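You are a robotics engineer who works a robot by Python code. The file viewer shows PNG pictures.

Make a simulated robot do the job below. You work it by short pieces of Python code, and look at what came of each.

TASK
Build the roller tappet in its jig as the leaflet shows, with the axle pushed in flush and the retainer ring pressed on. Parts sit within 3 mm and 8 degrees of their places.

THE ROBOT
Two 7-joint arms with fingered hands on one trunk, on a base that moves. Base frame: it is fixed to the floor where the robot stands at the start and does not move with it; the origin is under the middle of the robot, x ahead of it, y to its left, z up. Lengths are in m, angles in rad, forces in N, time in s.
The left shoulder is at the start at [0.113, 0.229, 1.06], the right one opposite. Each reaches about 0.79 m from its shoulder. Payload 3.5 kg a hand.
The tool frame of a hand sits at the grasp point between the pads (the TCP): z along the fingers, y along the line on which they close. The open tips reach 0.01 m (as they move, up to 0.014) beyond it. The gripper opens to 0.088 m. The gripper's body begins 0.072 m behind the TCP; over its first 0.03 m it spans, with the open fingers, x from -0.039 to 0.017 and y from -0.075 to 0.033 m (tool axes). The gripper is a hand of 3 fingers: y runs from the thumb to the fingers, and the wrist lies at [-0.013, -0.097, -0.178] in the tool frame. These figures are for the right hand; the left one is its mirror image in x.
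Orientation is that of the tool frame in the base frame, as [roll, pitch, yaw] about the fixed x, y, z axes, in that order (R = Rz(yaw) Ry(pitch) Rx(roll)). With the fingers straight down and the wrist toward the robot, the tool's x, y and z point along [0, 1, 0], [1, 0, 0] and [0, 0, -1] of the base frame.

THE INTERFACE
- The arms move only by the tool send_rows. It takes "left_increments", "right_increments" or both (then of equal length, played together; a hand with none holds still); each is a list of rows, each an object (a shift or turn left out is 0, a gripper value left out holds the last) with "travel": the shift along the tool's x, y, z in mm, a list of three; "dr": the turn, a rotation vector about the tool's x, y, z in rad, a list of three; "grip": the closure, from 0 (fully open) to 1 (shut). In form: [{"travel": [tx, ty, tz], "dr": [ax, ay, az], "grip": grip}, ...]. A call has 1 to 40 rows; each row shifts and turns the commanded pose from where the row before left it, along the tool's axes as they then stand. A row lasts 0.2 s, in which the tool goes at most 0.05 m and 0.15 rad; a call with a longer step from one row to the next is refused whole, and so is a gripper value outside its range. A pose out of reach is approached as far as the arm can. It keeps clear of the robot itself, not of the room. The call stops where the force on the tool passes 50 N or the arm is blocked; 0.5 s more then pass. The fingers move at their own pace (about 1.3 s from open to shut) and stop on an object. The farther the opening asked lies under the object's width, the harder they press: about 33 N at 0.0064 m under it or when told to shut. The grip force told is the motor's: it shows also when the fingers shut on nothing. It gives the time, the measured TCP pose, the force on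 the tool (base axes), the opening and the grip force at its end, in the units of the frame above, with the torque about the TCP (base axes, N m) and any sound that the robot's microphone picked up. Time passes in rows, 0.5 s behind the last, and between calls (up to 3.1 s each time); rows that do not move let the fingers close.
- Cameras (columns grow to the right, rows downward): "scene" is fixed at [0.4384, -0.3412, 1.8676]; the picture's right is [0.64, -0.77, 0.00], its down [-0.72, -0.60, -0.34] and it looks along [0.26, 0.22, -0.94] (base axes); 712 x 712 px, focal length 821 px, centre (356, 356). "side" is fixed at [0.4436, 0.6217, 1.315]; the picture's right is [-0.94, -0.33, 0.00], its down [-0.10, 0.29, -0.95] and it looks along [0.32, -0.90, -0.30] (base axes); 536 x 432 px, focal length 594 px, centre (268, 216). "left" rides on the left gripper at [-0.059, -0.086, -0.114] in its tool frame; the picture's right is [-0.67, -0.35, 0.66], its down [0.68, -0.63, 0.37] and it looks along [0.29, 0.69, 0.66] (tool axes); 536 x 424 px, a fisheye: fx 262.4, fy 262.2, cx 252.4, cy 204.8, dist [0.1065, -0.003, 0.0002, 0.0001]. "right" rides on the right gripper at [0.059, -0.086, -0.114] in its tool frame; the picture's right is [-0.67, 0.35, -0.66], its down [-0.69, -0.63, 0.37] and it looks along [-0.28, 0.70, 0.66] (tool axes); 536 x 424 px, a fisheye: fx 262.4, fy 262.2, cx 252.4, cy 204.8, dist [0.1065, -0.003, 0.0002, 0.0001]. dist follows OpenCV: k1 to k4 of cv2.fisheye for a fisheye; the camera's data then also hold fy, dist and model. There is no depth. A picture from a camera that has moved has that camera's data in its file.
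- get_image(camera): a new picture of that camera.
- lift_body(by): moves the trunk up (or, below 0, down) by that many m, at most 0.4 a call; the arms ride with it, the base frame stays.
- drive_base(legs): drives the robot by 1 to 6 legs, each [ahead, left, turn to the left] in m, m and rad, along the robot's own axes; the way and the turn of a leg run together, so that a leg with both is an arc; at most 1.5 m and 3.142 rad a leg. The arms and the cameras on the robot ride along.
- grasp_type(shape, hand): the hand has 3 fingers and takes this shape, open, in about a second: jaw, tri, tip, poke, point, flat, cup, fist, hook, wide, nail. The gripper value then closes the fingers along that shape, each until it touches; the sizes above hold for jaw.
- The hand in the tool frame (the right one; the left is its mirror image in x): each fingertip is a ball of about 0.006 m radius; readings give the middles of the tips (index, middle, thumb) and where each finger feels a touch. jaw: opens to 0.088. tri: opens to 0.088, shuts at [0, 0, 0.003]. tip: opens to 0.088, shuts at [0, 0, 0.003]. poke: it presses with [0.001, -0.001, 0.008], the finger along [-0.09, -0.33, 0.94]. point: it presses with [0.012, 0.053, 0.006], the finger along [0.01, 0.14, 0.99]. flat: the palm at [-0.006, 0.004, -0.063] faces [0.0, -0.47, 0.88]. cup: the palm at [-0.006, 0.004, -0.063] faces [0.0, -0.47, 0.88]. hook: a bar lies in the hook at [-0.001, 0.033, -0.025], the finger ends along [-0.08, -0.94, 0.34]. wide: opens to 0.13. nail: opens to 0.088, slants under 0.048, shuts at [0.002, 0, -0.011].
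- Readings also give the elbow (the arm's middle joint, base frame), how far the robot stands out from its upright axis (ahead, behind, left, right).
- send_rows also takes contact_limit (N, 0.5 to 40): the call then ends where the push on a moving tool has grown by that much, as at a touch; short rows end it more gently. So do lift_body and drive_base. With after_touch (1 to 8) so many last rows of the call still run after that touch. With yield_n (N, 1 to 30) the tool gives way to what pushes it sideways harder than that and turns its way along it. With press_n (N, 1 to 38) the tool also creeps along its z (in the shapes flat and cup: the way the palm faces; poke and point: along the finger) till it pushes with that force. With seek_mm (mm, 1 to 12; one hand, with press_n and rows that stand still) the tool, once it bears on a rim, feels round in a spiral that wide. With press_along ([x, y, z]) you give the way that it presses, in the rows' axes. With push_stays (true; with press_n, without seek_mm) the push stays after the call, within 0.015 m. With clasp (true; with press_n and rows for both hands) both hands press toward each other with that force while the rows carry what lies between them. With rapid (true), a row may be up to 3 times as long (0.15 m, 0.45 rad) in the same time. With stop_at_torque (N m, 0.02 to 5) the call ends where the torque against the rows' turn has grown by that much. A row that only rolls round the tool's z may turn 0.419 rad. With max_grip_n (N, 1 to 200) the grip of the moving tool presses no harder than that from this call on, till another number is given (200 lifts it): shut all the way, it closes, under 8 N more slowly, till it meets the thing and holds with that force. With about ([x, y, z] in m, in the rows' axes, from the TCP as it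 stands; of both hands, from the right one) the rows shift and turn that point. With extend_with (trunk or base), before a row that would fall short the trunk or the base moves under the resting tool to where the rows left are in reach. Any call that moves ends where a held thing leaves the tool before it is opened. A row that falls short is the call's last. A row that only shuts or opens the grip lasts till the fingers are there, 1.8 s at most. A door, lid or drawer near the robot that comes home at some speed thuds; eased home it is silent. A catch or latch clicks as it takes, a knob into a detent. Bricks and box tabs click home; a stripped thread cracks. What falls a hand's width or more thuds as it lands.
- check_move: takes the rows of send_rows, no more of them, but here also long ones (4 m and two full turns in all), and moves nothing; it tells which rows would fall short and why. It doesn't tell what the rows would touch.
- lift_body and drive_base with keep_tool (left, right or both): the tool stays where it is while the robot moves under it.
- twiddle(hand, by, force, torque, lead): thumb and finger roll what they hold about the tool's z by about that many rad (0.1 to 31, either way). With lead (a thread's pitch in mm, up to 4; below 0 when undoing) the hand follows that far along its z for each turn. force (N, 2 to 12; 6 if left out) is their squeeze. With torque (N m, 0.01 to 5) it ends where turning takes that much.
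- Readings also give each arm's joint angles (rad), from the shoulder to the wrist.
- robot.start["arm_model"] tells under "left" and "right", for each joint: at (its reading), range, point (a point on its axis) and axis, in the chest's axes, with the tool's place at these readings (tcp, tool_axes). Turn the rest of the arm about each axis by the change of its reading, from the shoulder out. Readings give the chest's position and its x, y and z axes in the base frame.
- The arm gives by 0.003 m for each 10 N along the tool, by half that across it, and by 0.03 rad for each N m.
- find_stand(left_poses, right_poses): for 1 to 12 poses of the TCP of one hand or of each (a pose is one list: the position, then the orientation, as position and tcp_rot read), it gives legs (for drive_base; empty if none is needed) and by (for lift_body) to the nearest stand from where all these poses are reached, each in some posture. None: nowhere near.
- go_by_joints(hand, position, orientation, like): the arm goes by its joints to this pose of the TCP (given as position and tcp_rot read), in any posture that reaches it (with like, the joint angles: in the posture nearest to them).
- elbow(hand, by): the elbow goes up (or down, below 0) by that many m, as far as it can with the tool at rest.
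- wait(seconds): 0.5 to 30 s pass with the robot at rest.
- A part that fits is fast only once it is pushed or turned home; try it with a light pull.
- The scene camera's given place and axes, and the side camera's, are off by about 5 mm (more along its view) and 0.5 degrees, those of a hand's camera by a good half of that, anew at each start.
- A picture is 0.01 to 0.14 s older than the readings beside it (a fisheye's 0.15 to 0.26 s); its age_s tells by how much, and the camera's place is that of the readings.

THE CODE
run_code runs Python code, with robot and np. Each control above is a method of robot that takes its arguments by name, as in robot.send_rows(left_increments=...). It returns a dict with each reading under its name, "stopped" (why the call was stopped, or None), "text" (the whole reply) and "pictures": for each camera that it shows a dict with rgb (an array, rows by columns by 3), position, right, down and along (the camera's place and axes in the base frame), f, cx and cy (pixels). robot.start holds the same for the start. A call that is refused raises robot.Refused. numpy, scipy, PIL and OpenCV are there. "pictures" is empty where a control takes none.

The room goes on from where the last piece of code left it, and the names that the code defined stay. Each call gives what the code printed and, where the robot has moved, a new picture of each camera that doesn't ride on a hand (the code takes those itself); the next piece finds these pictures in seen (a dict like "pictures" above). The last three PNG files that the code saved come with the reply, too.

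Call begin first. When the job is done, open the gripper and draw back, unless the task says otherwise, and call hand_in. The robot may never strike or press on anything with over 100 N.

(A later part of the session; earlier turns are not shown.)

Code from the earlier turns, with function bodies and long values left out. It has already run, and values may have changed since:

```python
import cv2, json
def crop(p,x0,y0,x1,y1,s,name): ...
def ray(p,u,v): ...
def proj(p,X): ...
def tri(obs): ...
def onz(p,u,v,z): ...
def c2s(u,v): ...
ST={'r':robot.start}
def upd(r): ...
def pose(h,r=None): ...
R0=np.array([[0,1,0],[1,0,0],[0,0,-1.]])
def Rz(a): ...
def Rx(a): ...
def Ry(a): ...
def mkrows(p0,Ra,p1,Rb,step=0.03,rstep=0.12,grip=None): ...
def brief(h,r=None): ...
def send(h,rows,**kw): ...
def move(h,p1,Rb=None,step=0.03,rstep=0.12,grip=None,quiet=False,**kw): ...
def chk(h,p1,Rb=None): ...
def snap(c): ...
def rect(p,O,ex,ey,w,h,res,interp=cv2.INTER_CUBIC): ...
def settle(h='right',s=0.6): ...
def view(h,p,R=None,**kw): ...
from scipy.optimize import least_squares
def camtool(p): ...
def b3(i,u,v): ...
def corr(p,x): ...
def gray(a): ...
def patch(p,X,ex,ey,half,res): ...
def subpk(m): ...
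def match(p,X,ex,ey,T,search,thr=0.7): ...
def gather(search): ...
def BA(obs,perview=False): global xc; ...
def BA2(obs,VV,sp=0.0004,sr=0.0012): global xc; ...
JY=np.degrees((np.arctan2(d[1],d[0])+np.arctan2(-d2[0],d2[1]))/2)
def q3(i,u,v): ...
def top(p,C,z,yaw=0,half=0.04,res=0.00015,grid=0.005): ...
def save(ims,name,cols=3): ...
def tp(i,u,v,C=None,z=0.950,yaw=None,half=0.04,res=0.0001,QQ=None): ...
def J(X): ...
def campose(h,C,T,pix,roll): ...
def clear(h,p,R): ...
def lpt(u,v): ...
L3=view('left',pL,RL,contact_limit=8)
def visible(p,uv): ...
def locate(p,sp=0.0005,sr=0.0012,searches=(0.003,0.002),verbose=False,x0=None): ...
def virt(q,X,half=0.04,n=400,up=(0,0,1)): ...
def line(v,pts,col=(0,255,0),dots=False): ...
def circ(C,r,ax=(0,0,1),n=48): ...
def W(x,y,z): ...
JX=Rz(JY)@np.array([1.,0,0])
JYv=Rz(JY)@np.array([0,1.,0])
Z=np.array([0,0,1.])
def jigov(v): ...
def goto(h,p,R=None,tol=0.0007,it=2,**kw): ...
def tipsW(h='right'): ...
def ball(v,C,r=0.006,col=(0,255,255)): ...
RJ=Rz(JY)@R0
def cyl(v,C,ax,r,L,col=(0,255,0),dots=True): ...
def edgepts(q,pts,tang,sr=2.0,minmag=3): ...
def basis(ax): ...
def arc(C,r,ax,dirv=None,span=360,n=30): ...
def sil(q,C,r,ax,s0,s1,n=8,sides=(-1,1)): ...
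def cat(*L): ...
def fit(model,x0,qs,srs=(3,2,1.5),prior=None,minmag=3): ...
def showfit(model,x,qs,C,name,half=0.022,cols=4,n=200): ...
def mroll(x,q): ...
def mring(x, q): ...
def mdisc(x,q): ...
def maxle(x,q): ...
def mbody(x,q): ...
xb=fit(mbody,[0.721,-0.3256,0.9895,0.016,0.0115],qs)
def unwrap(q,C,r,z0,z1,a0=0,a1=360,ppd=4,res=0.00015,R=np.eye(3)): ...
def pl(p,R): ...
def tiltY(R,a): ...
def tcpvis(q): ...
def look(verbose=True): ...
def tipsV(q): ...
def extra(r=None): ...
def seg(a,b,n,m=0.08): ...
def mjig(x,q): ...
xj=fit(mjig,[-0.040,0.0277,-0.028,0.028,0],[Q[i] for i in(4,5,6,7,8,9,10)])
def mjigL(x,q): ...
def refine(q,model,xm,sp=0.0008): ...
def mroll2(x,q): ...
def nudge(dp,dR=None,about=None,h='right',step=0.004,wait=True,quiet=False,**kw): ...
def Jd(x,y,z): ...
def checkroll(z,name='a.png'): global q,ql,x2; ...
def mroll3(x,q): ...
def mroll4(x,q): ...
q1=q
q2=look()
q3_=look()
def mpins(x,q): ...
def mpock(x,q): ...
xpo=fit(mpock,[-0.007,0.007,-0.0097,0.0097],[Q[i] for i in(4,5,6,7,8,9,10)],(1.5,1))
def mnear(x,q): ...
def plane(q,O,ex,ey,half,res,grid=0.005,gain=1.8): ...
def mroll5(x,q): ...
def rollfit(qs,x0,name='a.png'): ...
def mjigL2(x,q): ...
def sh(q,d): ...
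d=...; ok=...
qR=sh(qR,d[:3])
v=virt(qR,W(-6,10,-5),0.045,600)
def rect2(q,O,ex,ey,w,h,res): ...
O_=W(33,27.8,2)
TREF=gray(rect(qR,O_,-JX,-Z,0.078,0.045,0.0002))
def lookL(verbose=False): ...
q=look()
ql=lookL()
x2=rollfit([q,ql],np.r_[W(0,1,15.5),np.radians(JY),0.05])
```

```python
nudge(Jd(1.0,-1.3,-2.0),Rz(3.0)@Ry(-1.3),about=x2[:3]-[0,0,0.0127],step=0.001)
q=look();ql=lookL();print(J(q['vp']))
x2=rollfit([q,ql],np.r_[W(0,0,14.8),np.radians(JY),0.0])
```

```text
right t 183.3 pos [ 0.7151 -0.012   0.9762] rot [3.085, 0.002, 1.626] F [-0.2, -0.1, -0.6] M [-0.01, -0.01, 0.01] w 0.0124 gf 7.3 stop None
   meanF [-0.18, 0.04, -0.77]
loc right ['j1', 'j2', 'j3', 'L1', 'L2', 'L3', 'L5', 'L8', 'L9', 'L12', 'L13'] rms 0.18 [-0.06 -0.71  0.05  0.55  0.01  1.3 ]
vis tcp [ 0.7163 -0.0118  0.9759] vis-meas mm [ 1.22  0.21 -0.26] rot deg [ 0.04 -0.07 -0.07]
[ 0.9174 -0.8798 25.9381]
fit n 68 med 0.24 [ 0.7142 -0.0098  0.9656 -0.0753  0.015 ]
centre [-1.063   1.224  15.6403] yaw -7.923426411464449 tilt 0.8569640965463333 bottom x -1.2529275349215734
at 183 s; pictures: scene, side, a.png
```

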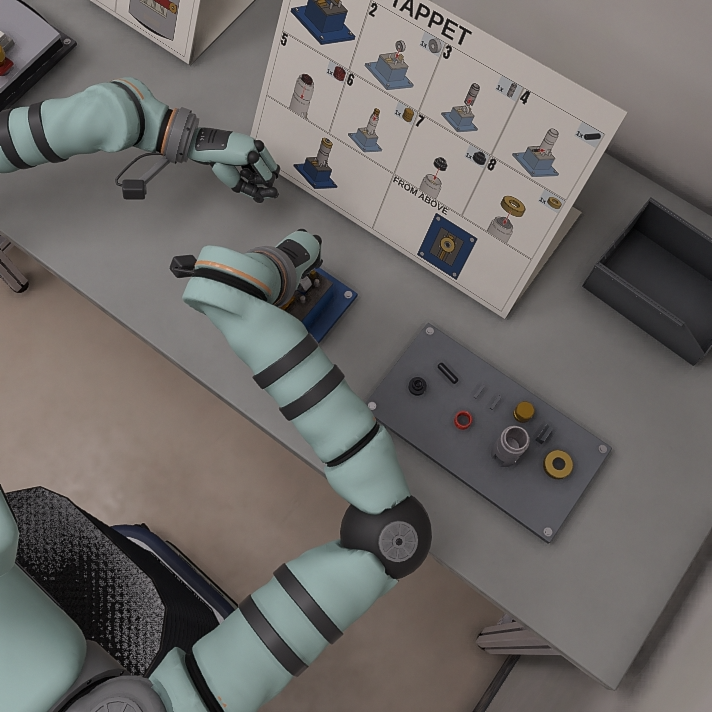

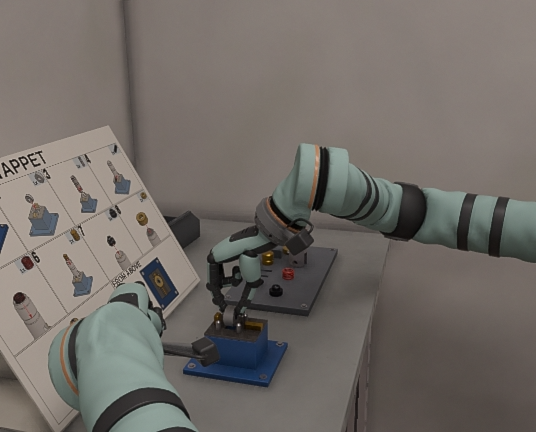

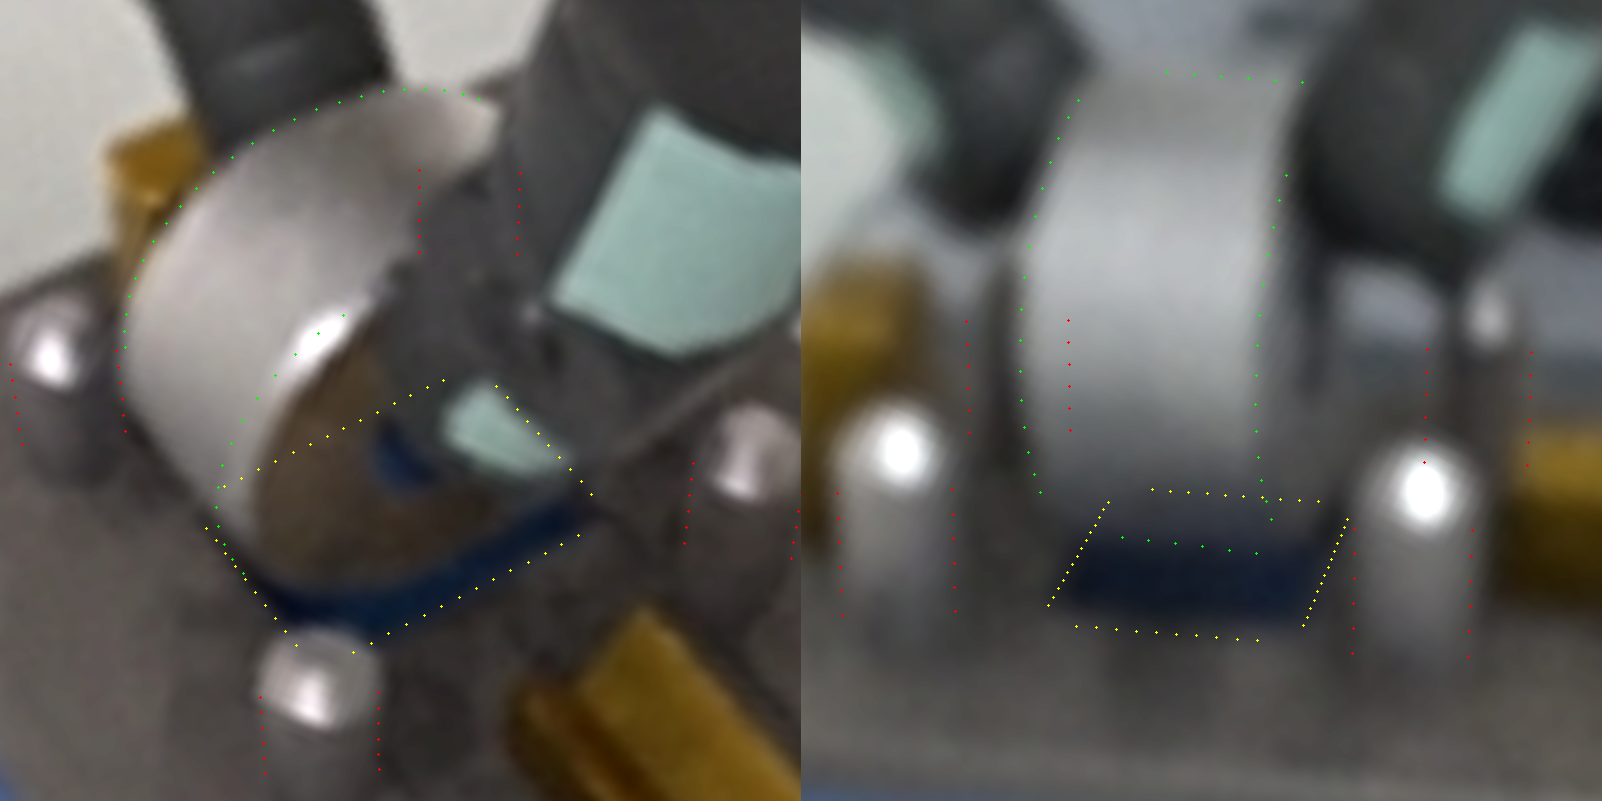

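```python
def rframe(x):
    ax=Rz(np.degrees(x[3]))@Ry(np.degrees(x[4]))@[1,0,0]
    up=np.cross(ax,JYv);up/=np.linalg.norm(up);up*=np.sign(up[2]);sd=np.cross(up,ax)
    return x[:3],ax,(lambda a:sd*np.cos(np.radians(a))+up*np.sin(np.radians(a)))
def mroll6(x,q):
    C,ax,dv=rframe(x);r,w,c,rh=x[5:9];d=q['position']-C
    return cat(arc(C-ax*w/2,r-c,ax,d,330,40),arc(C+ax*(w/2-c),r,ax,d,120,20),sil(q,C,r,ax,-w*.3,w*.3,6),arc(C-ax*w/2,rh,ax,None,360,20))
x6=fit(mroll6,[0.7177,-0.0105,0.9608,0.055,0.28,0.0128,0.013,0.0008,0.0045],[q1,q2,q3_],(2,1.5,1));print(J(x6[:3]),x6[5:]*1000)
showfit(mroll6,x6,[q1,q2,q3_],x6[:3],'b.png',0.02,3,260)
def mroll5(x,q):
    C,ax,dv=rframe(x);r,w,c,rh=x6[5:9]
    if q['cam']=='left':
        return cat(arc(C-ax*(w/2-c/2),r,ax,dv(10),90,14),arc(C+ax*(w/2-c/2),r,ax,dv(20),110,16))
    return cat(arc(C-ax*w/2,r-c,ax,dv(-20),150,30),arc(C+ax*(w/2-c),r,ax,dv(65),110,24),arc(C-ax*w/2,rh,ax,dv(-10),130,10),sil(q,C,r,ax,-w*.3,w*.3,6,(-1,)))
x2=rollfit([q,ql],np.r_[W(0,0.3,14.8),np.radians(JY),0.0])
```

```text
fit n 237 med 0.13 [ 0.7178 -0.0105  0.9609  0.05    0.3199  0.0129  0.0133  0.0009  0.0047]
[ 2.5274  0.3492 10.8776] [12.9135 13.2754  0.8735  4.7495]
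fit n 95 med 0.20 [ 0.7154 -0.0101  0.965   0.0382  0.0072]
centre [ 0.1346  0.9013 15.0331] yaw -1.4186819263284507 tilt 0.4134528173658524 bottom x 0.042994799500072706
at 183 s; pictures: b.png, a.png
```

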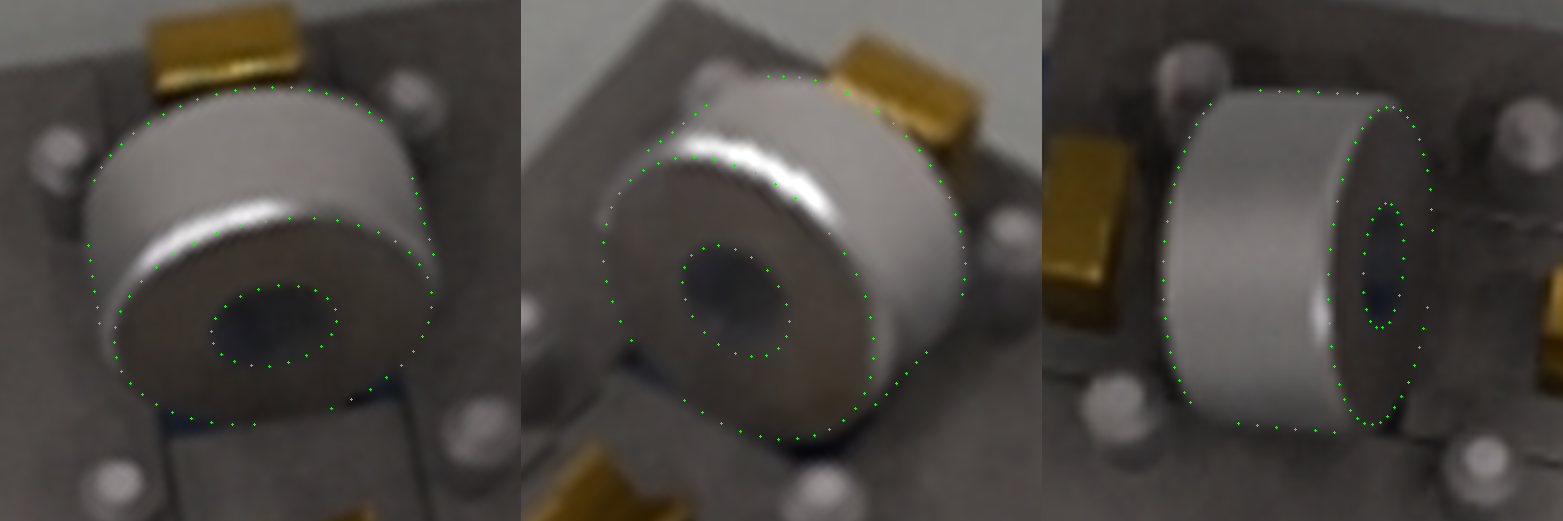

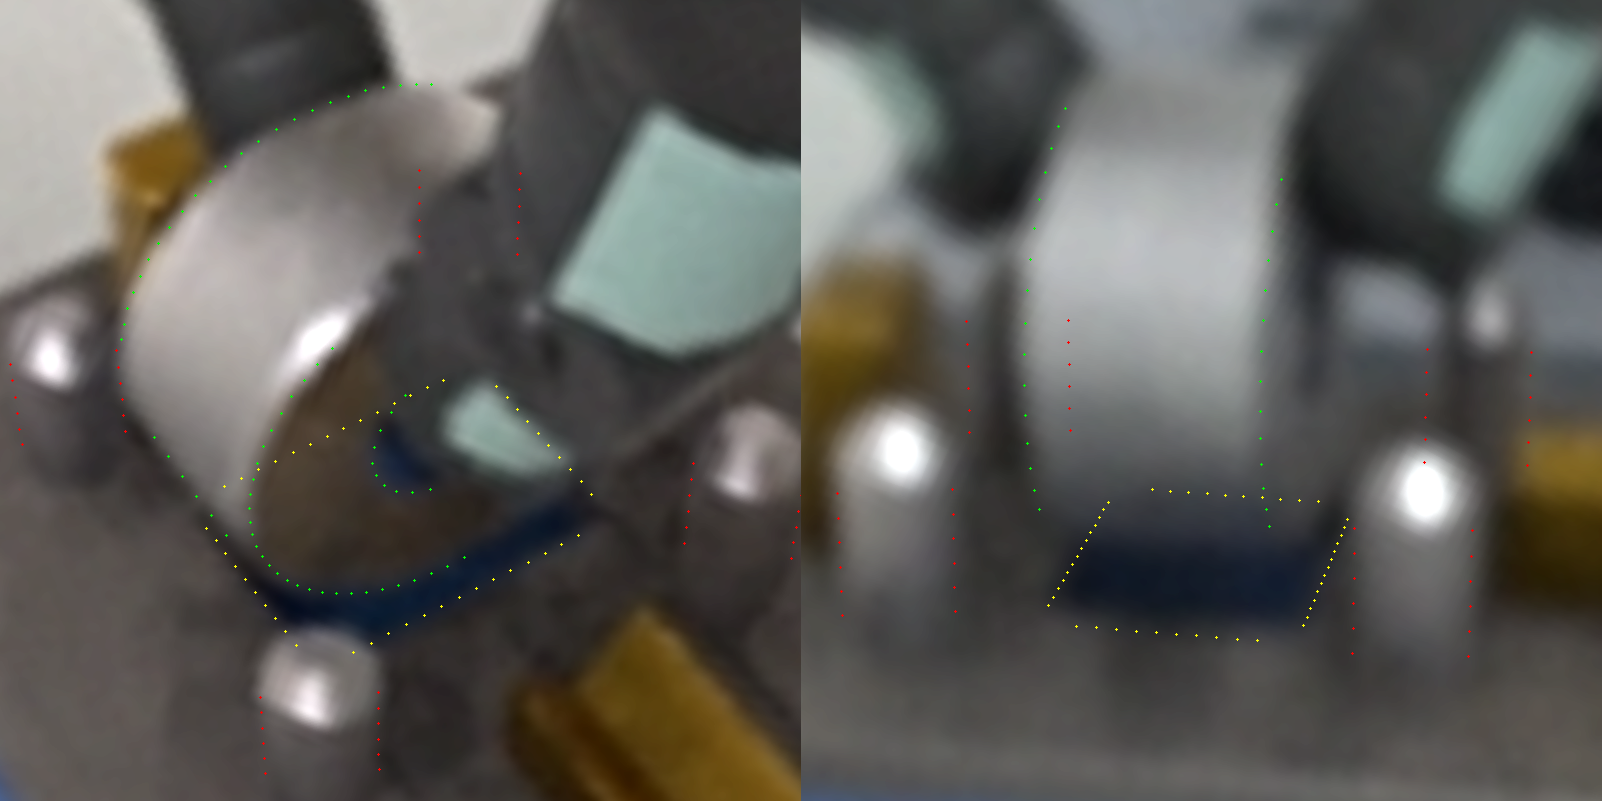

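```python
nudge(Jd(0,-0.6,-1.2),Rz(1.0),about=x2[:3],step=0.0008,contact_limit=2.5)
q=look();ql=lookL();x2=rollfit([q,ql],np.r_[W(0,0.3,13.8),np.radians(JY),0.0],'b.png')
bx=J(x2[:3])[0]-12.7*np.sin(x2[4])
nudge(Jd(np.clip(-bx,-.6,.6),0,0),quiet=True) if abs(bx)>0.35 else None
nudge(Jd(0,0,-4.6),step=0.0008,contact_limit=2.5)
q=look();ql=lookL();print(J(q['vp']))
x2=rollfit([q,ql],np.r_[W(0,0.3,11),np.radians(JY),0.0])
```

```text
right t 184.8 pos [ 0.7162 -0.0113  0.9751] rot [3.088, 0.003, 1.638] F [-0.9, 0.0, -0.5] M [0.02, -0.02, -0.01] w 0.0124 gf 7.1 stop None
   meanF [-0.29, -0.38, -0.43]
loc right ['j1', 'j2', 'j3', 'L1', 'L2', 'L3', 'L5', 'L8', 'L9', 'L12', 'L13'] rms 0.18 [ 0.36  0.34 -0.27  0.07  0.52  0.17]
vis tcp [ 0.7167 -0.0124  0.9753] vis-meas mm [ 0.48 -1.11  0.2 ] rot deg [ 0.01 -0.11  0.09]
fit n 91 med 0.18 [ 0.7157 -0.0107  0.9645  0.0548  0.0031]
centre [ 0.3656  0.2729 14.532 ] yaw -0.4674219784463878 tilt 0.17901901070176135 bottom x 0.3259332717237988
STOP stopped in row 6 (right hand): the force on the tool changed by as much as was asked; the commanded pose now lies on the row's line, as far along as the tool got
right t 187.1 pos [ 0.7158 -0.0118  0.9728] rot [3.086, 0.004, 1.639] F [-0.3, 0.8, 2.2] M [0.04, 0.0, 0.02] w 0.0116 gf 7.2 stop None
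   meanF [0.05, 0.2, 1.62]
loc right ['j1', 'j2', 'j3', 'L1', 'L2', 'L3', 'L5', 'L8', 'L9', 'L12', 'L13'] rms 0.18 [ 0.49  0.31 -0.28  0.24  0.39  0.58]
vis tcp [ 0.7164 -0.0122  0.9735] vis-meas mm [ 0.55 -0.4   0.69] rot deg [ 0.02 -0.03 -0.  ]
[ 0.9264 -1.2891 23.4932]
fit n 75 med 0.35 [ 0.7157 -0.0095  0.9618  0.087   0.0495]
centre [ 0.4427  1.4885 11.8219] yaw 1.3769361391697115 tilt 2.8369645280592075 bottom x -0.18591117830868853
at 187 s; pictures: scene, side, b.png, a.png
```

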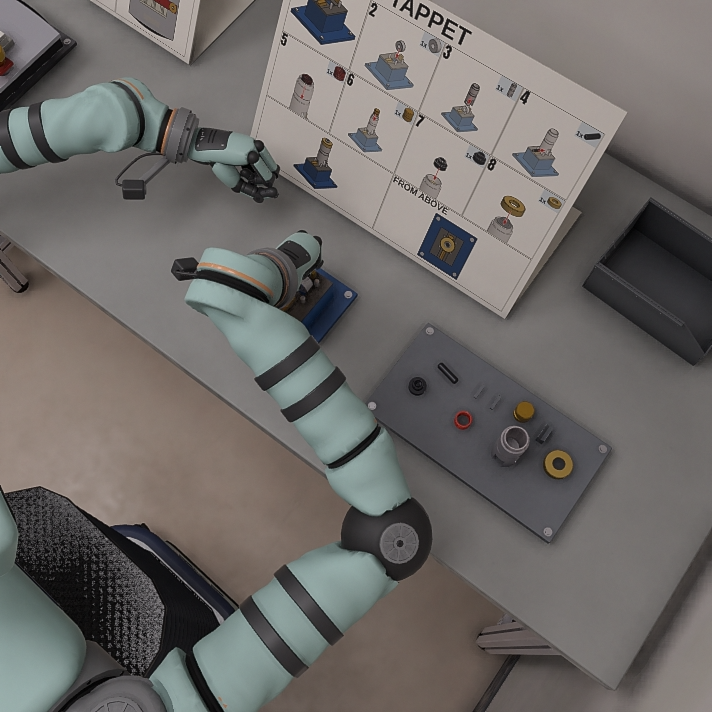

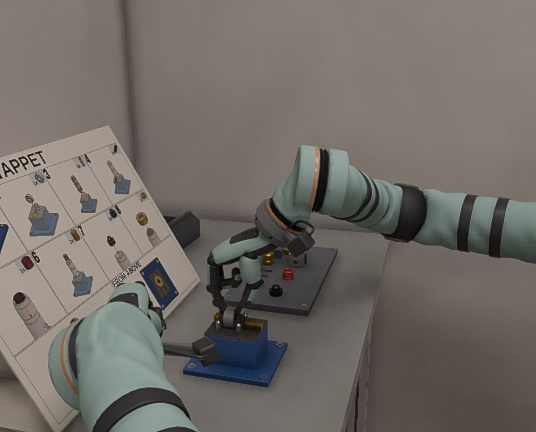

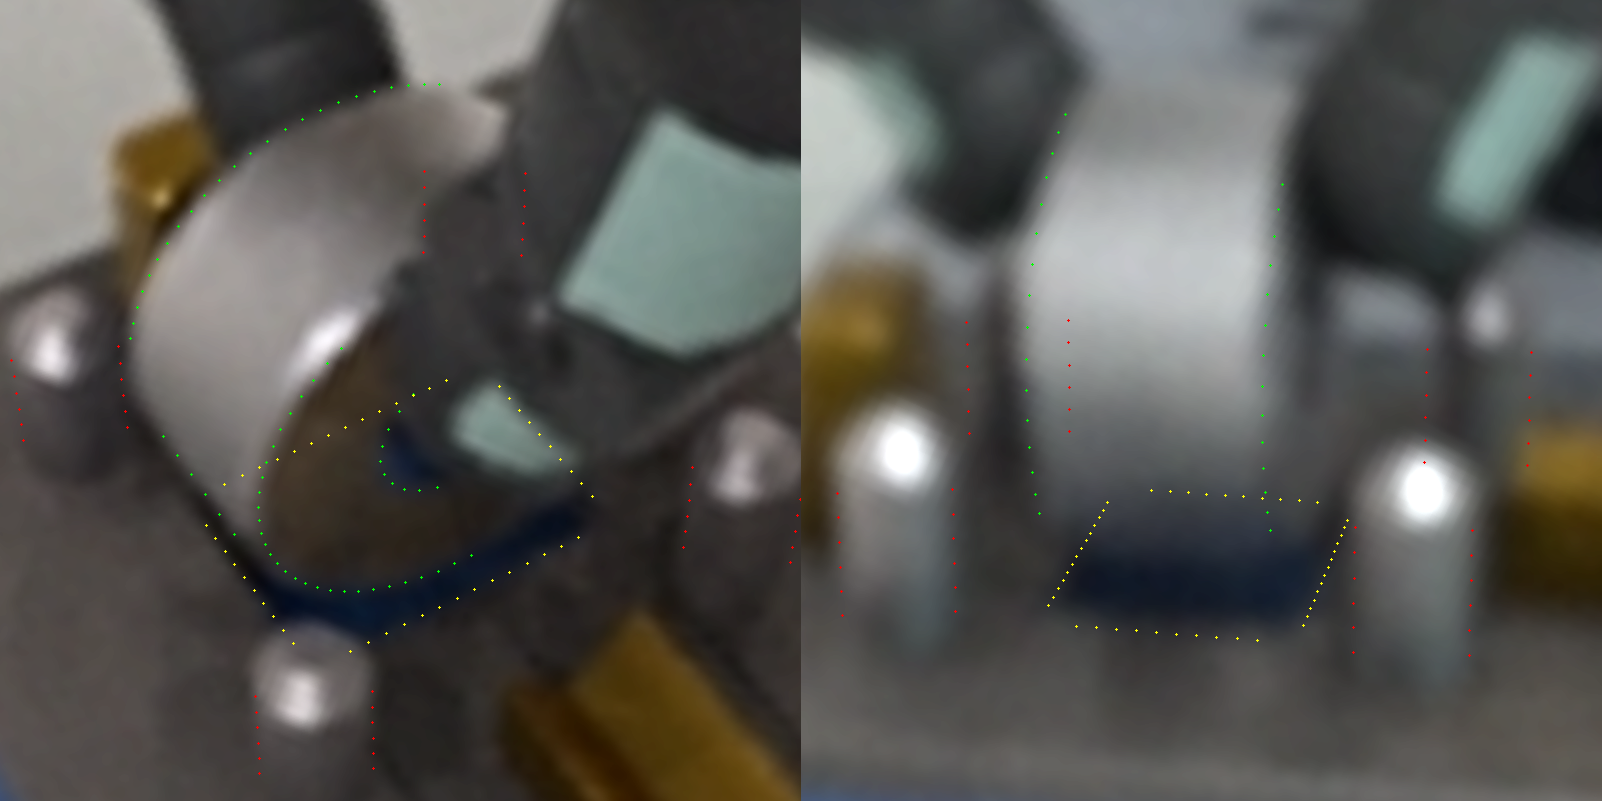

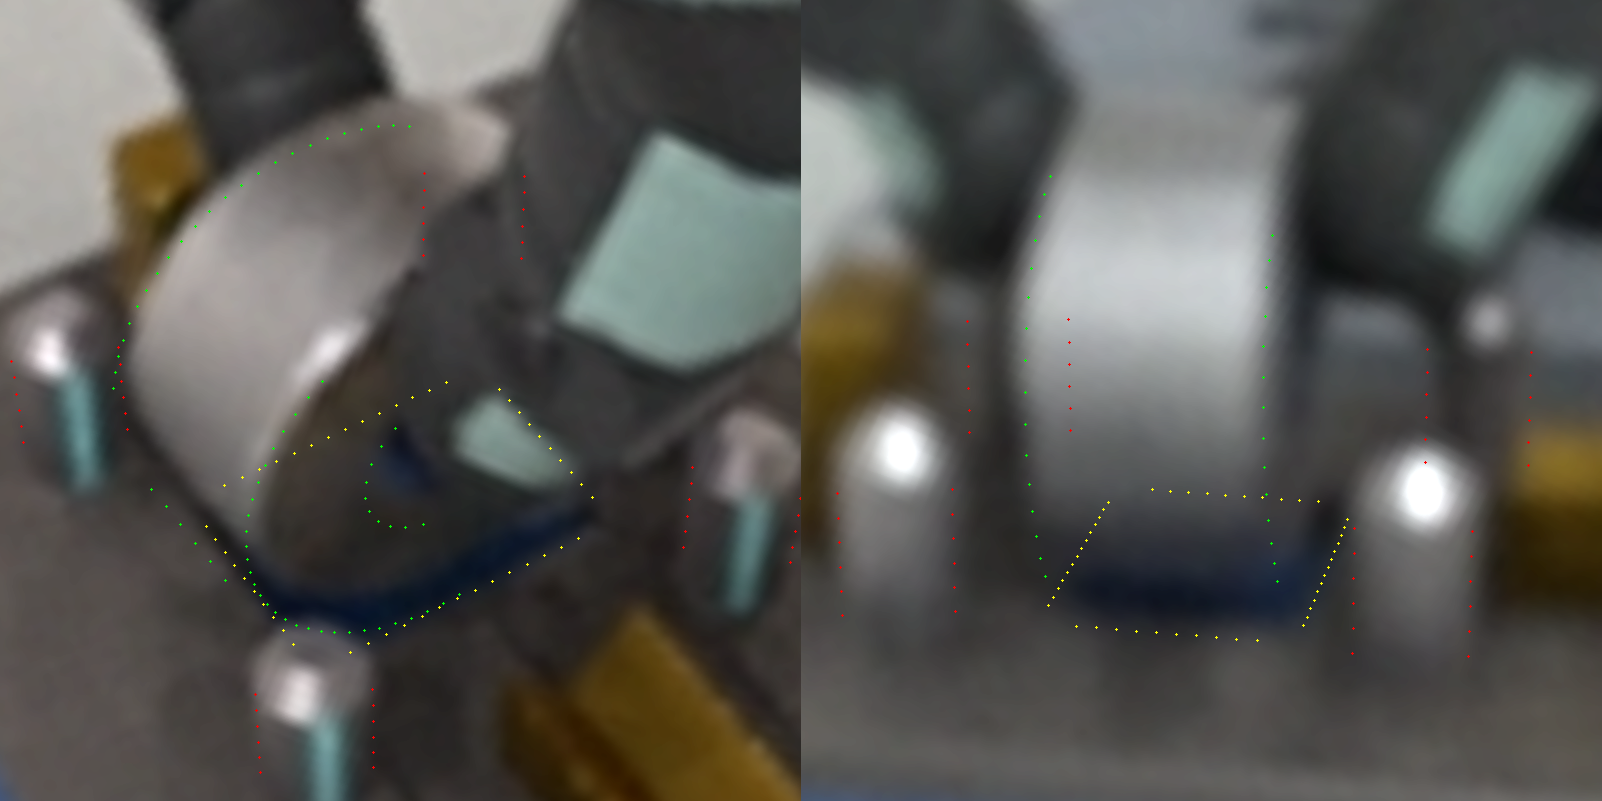

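```python
x2=rollfit([q,ql],np.r_[W(0.5,0.2,13.5),np.radians(JY),-0.02])
extra()
```

```text
fit n 95 med 0.17 [ 0.7161 -0.0107  0.9636  0.0693 -0.0167]
centre [ 0.7544  0.2386 13.5937] yaw 0.36398386613117717 tilt -0.9553472061889242 bottom x 0.9661701686140294
   right_mean force: [0.05, 0.2, 1.62]
   right_fingertips: [[-0.0002, 0.0109, 0.0027], [-0.0072, -0.0022, -0.0492], [-0.0001, -0.0093, 0.0019]]
   right_touch: [[0.0005, 0.0074, 0.003], -, [-0.0001, -0.0064, 0.0011]]
at 187 s; pictures: a.png
```

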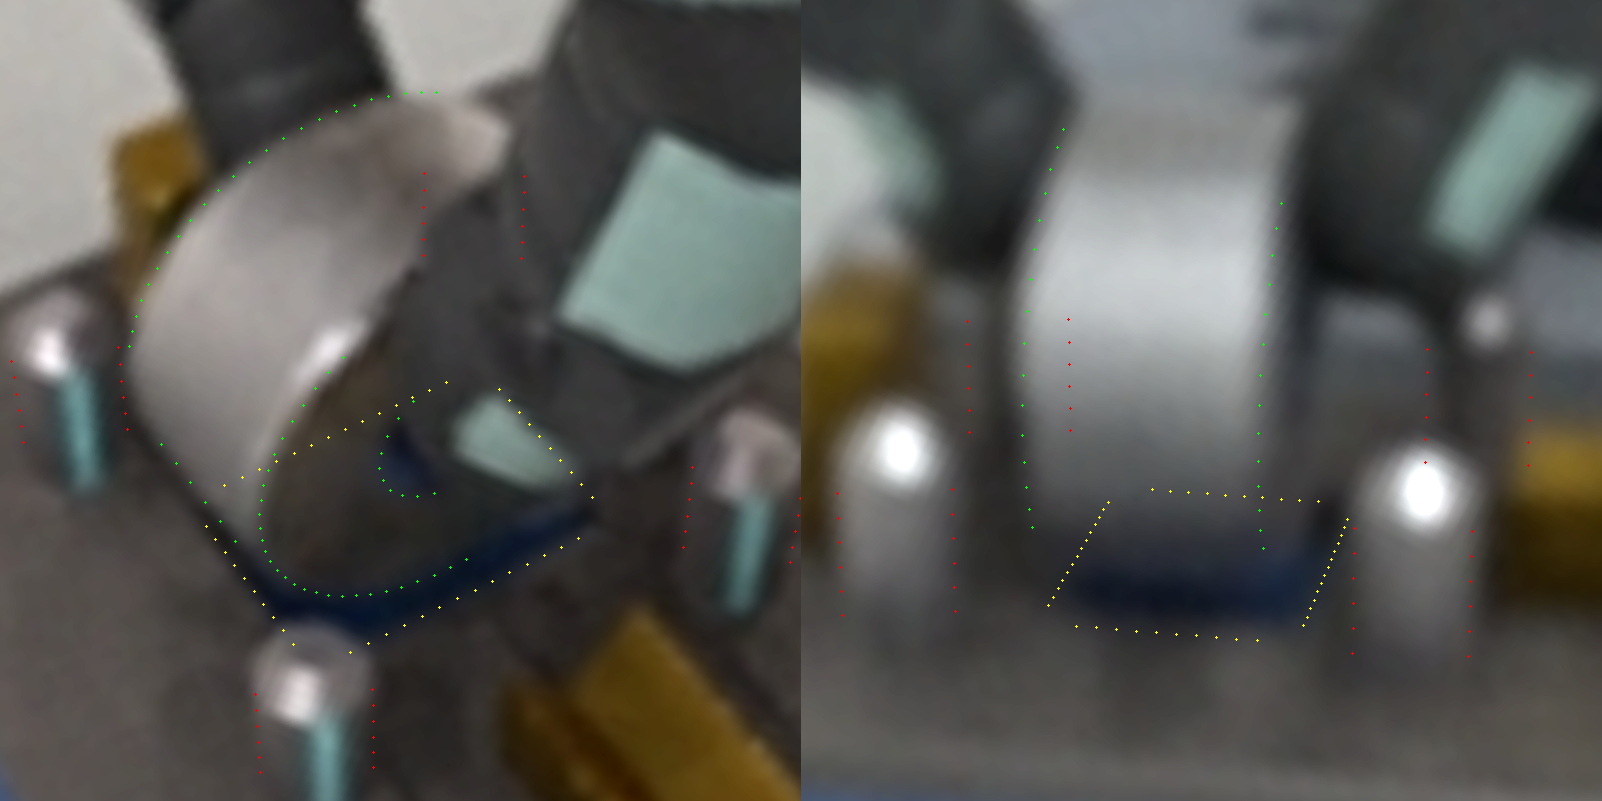

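```python
import io,contextlib
def quietly(f,*a,**k):
    with contextlib.redirect_stdout(io.StringIO()): return f(*a,**k)
def meas_roll(xp):
    global q,ql
    q=look(False);ql=lookL()
    x=quietly(fit,mroll5,xp,[q,ql],(2.5,1.5,1.2));c=J(x[:3]);bx=c[0]-12.9*np.sin(x[4])
    print('c',c.round(2),'bx %.2f yaw %.1f tilt %.1f'%(bx,np.degrees(x[3])-JY,np.degrees(x[4])),'F',ST['r'].get('right_mean force'),'tcp',J(q['vp']).round(2))
    return x,bx
nudge(Jd(0,0,2.0),quiet=True,wait=False);nudge(Jd(-0.9,0,0),quiet=True)
x2[:3]+=Jd(-0.9,0,1.2)
for i in range(10):
    x2,bx=meas_roll(x2);cz=J(x2[:3])[2]
    if cz<11.0 or ST['r']['right_mean force'][2]>1.2: break
    dx=-bx*0.8 if cz>13.2 else 0
    dz=-0.8 if abs(bx)<0.35 or cz<13.2 else 0
    nudge(Jd(dx,0,dz),quiet=True);x2[:3]+=Jd(dx,0,dz)
x2=rollfit([q,ql],x2)
```

```text
c [-0.18 -0.36 14.94] bx -0.44 yaw 1.1 tilt 1.1 F [0.34, 0.02, -0.64] tcp [ 0.08 -1.52 25.87]
c [-0.25  0.17 15.03] bx -0.61 yaw -1.3 tilt 1.6 F [0.09, 0.17, -0.55] tcp [ 0.02 -1.47 25.91]
c [ 1.03  0.11 14.6 ] bx 0.72 yaw -1.4 tilt 1.4 F [0.15, 0.1, -0.37] tcp [ 1.24 -1.48 25.52]
c [ 0.3   0.58 14.71] bx -0.02 yaw -1.3 tilt 1.4 F [-0.01, -0.13, -0.38] tcp [ 0.58 -1.09 25.6 ]
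c [ 0.06  0.12 13.97] bx -0.24 yaw -1.4 tilt 1.3 F [-0.19, 0.04, -0.68] tcp [ 0.37 -1.53 24.75]
c [ 0.63  0.24 13.35] bx 0.34 yaw -1.7 tilt 1.3 F [-0.28, 0.13, 0.0] tcp [ 1.1  -1.47 24.07]
c [ 0.14 -0.43 12.12] bx -0.14 yaw 0.9 tilt 1.3 F [-0.37, 0.14, -0.63] tcp [ 0.29 -1.65 23.11]
c [ 0.16 -0.81 11.48] bx -0.03 yaw 1.1 tilt 0.8 F [-0.21, -0.34, -0.38] tcp [ 0.22 -2.12 22.48]
c [ 0.03 -0.04 11.21] bx -0.19 yaw 0.5 tilt 1.0 F [0.09, 0.42, -0.22] tcp [ 0.36 -1.2  21.83]
c [-0.1  -0.5  10.42] bx -0.16 yaw 0.2 tilt 0.3 F [-0.12, -0.05, 0.21] tcp [ 0.26 -1.75 20.76]
fit n 87 med 0.22 [ 0.7153 -0.0115  0.9604  0.0667  0.0029]
centre [-0.0932 -0.4955 10.4228] yaw 0.21206123324404347 tilt 0.16463632423013172 bottom x -0.1297177864649504
at 199 s; pictures: scene, side, a.png
```

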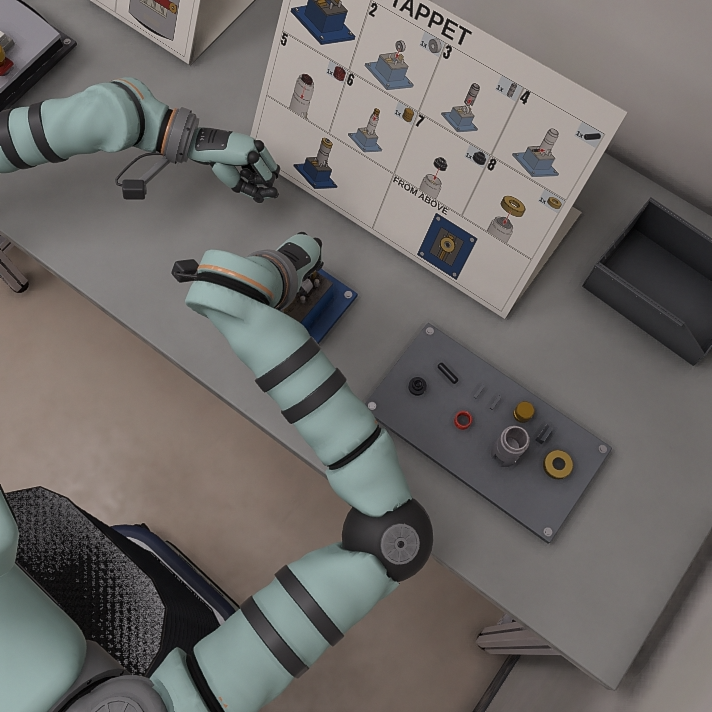

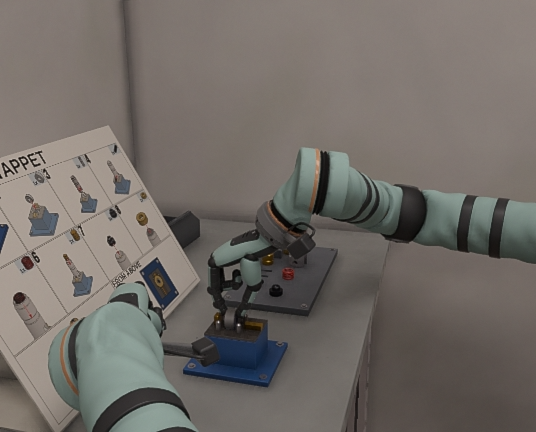

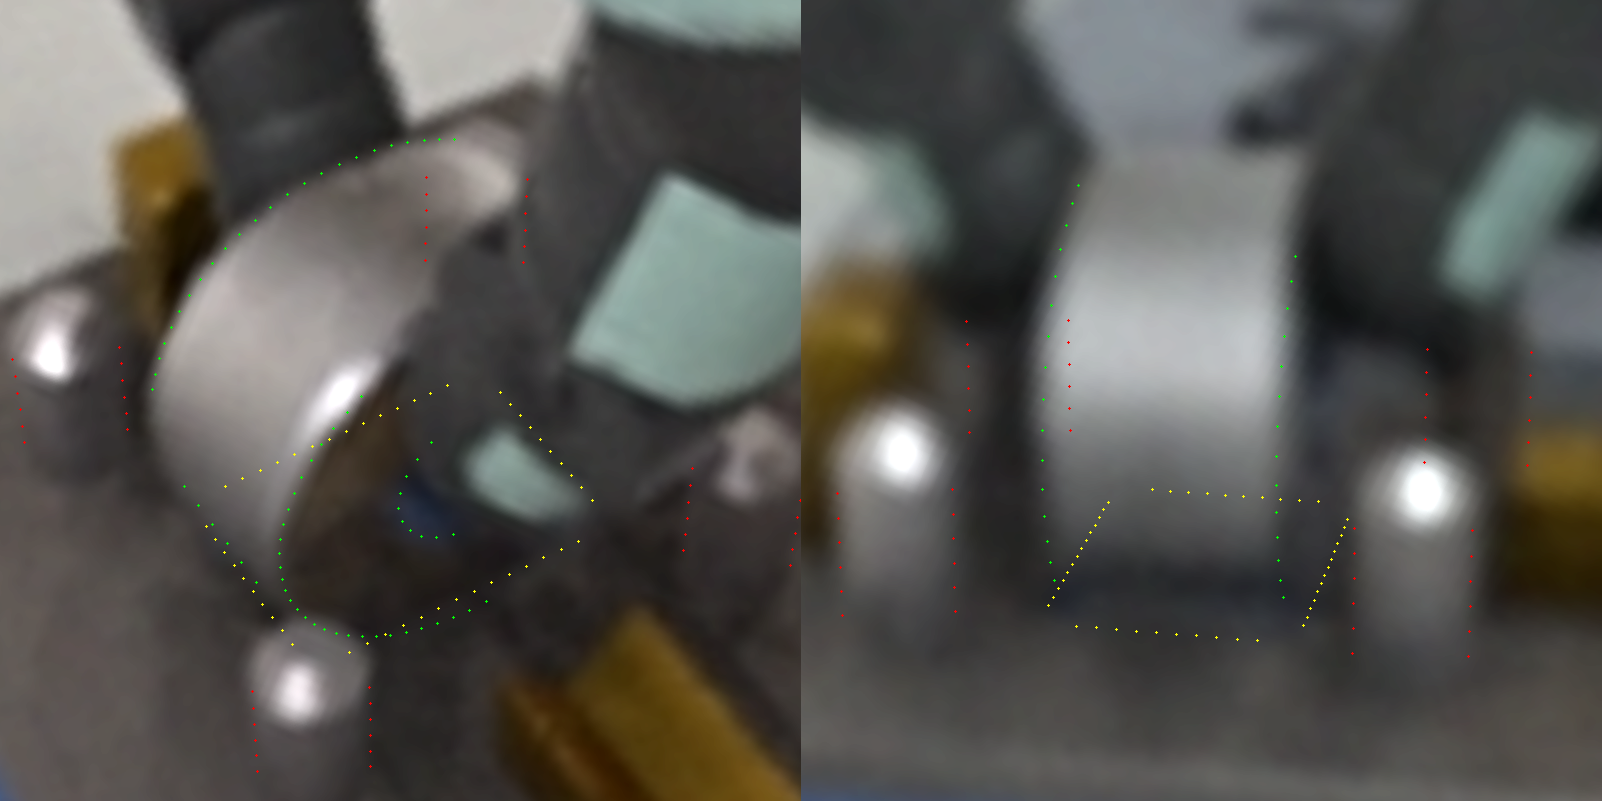

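```python
nudge(Jd(0,0.3,0),quiet=True)
r=send('right',[{'grip':0.815}]);settle();brief('right');extra()
nudge(Jd(0,0,6),step=0.002,quiet=True,wait=False)
send('right',[{'grip':0.76}])
nudge(Jd(0,0,22),step=0.005,quiet=True,wait=False)
move('right',W(25,-45,55),RJ);settle();q1=look()
move('right',W(-15,-58,50),RJ);settle();q2=look()
ql=lookL()
def mroll7(x,q):
    C,ax,dv=rframe(x);r,w,c,rh=x6[5:9];d=q['position']-C
    if q['cam']=='left': return mroll5(x,q)
    return cat(arc(C-ax*w/2,r-c,ax,dv(90),240,36),arc(C+ax*(w/2-c),r,ax,d,120,20),sil(q,C,r,ax,-w*.3,w*.3,6),arc(C-ax*w/2,rh,ax,None,360,20))
x2=fit(mroll7,np.r_[W(0,0,10.3),np.radians(JY),0],[q1,q2,ql],(2.5,1.5,1));print(J(x2[:3]),np.degrees(x2[3:])-[JY,0])
showfit(mroll7,x2,[q1,q2,ql],W(0,0,10),'a.png',0.025,3,260)
```

```text
right t 201.1 pos [ 0.7152 -0.0122  0.9716] rot [3.084, 0.004, 1.637] F [0.4, -0.1, -0.4] M [0.01, 0.04, 0.02] w 0.015 gf 0.1 stop None
   right_mean force: [-0.54, -0.47, 0.04]
   right_fingertips: [[0.0011, 0.0133, 0.003], [-0.0072, -0.0022, -0.0492], [0.0009, -0.0131, 0.0014]]
right t 205.4 pos [ 0.7424 -0.0555  1.0065] rot [-3.139, 0.002, 1.634] F [0.2, 0.1, 0.1] M [0.01, 0.02, -0.02] w 0.0228 gf 0.1 stop None
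loc right ['j1', 'j2', 'j3', 'j4', 'L1', 'L2', 'L3', 'L5', 'L8', 'L9', 'L13'] rms 0.07 [-0.28  0.28 -0.49 -1.41 -0.72  0.74]
vis tcp [ 0.7429 -0.0556  1.0076] vis-meas mm [ 1.71  0.43 -0.26] rot deg [0.03 0.01 0.  ]
right t 206.9 pos [ 0.7055 -0.0691  0.9979] rot [3.139, 0.002, 1.636] F [-0.5, 0.5, -0.5] M [-0.02, -0.01, -0.05] w 0.0228 gf 0.1 stop None
loc right ['j1', 'j2', 'j3', 'j4', 'L1', 'L2', 'L3', 'L5', 'L8', 'L9', 'L10', 'L11', 'L13'] rms 0.10 [ 0.23  0.66 -0.51 -1.09  0.08 -0.69]
vis tcp [ 0.7049 -0.0689  0.9986] vis-meas mm [-0.84  0.33  0.72] rot deg [ 0.06  0.05 -0.03]
fit n 192 med 0.13 [ 0.7153 -0.0105  0.9598  0.0337  0.004 ]
[-0.0507  0.4602  9.8467] [-1.6805  0.2294]
at 207 s; pictures: scene, side, a.png
```

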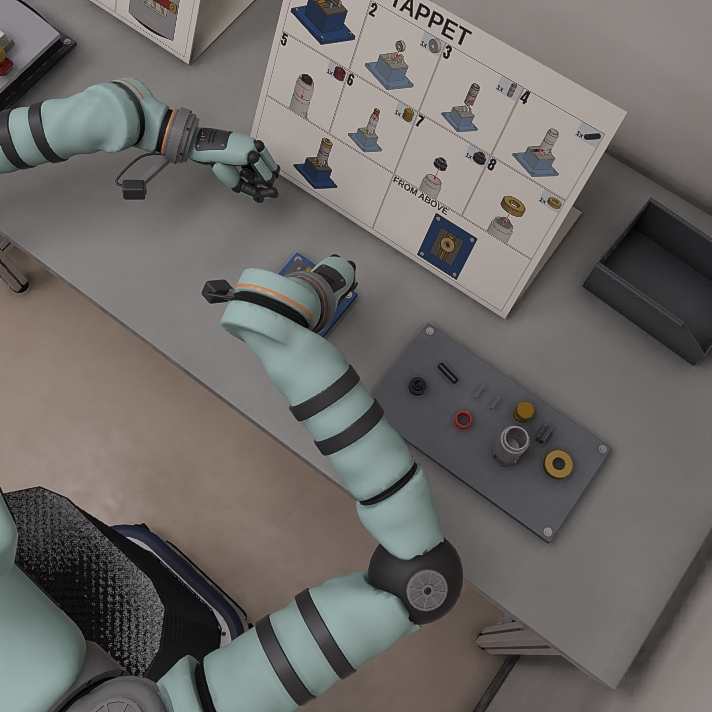

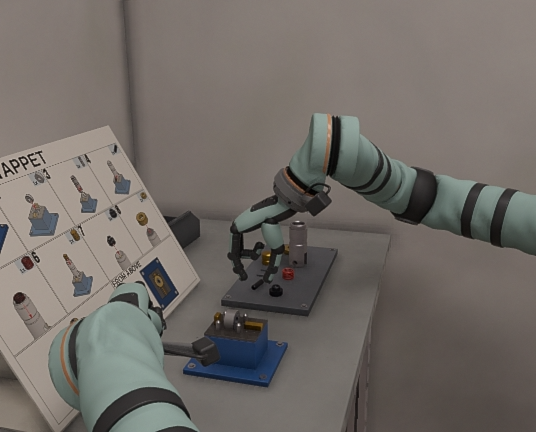

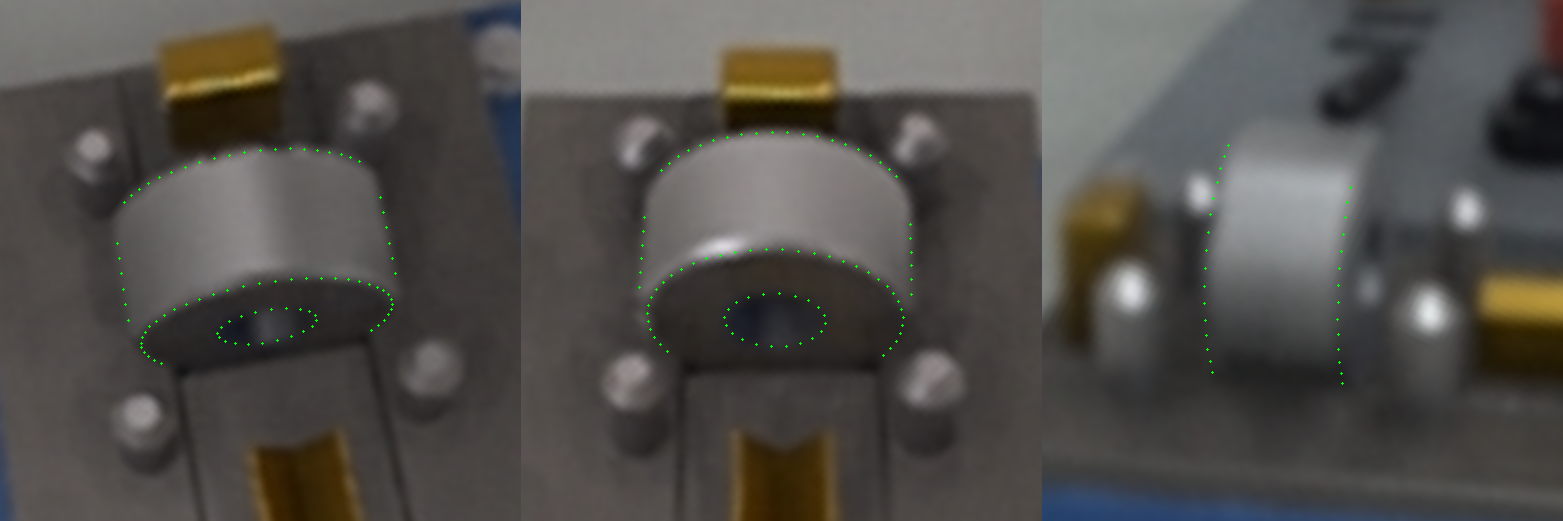

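```python
RBp=Rz(62.7)@R0
move('right',[0.72,-0.20,1.04],Rz(20)@R0,quiet=True)
upd(robot.grasp_type(shape='tri',hand='right'))
print(chk('right',[xb[0],xb[1],1.02],RBp)[:200])
move('right',[xb[0],xb[1],1.04],RBp,grip=0.40,quiet=True)
goto('right',[xb[0],xb[1],1.01],RBp,step=0.01)
print(ST['r']['right_fingertips'],ST['r']['right_elbow'],ST['r']['right_joint angles'])
q=look()
v=virt(q,xb[:3],0.06);line(v,mbody(xb,q)[0],dots=True)
for t in tipsV(q): ball(v,t)
save([v['rgb']],'a.png')
```

```text
every row is in reach
right fingertips at the last pose, as now bent (base frame): [[0.739, -0.279, 1.017], [0.75, -0.287, 1.016], [0.7, -0.37, 1.018]]
right t 216.2 pos [ 0.7206 -0.3261  1.0099] rot [-3.138, 0.0, 2.664] F [-0.6, 0.1, -0.1] M [0.03, -0.04, -0.03] w 0.0525 gf 0.1 stop None
[[0.0069, 0.0312, 0.0027], [-0.007, 0.0325, 0.0025], [0.0003, -0.033, 0.0018]] [0.4606, -0.4386, 1.0115] [1.354, 1.068, -0.145, 1.278, 2.409, -2.304, 0.208]
loc right ['j4', 't3', 't4', 'L0', 'L1', 'L2', 'L3', 'L4', 'L5', 'L7', 'L8', 'L9', 'L10', 'L11', 'L12', 'L13'] rms 0.26 [ 0.01 -0.27  0.24 -0.12  0.23  0.52]
vis tcp [ 0.7207 -0.3254  1.0096] vis-meas mm [ 0.08  0.71 -0.34] rot deg [-0.05  0.   -0.07]
at 216 s; pictures: scene, side, a.png
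```

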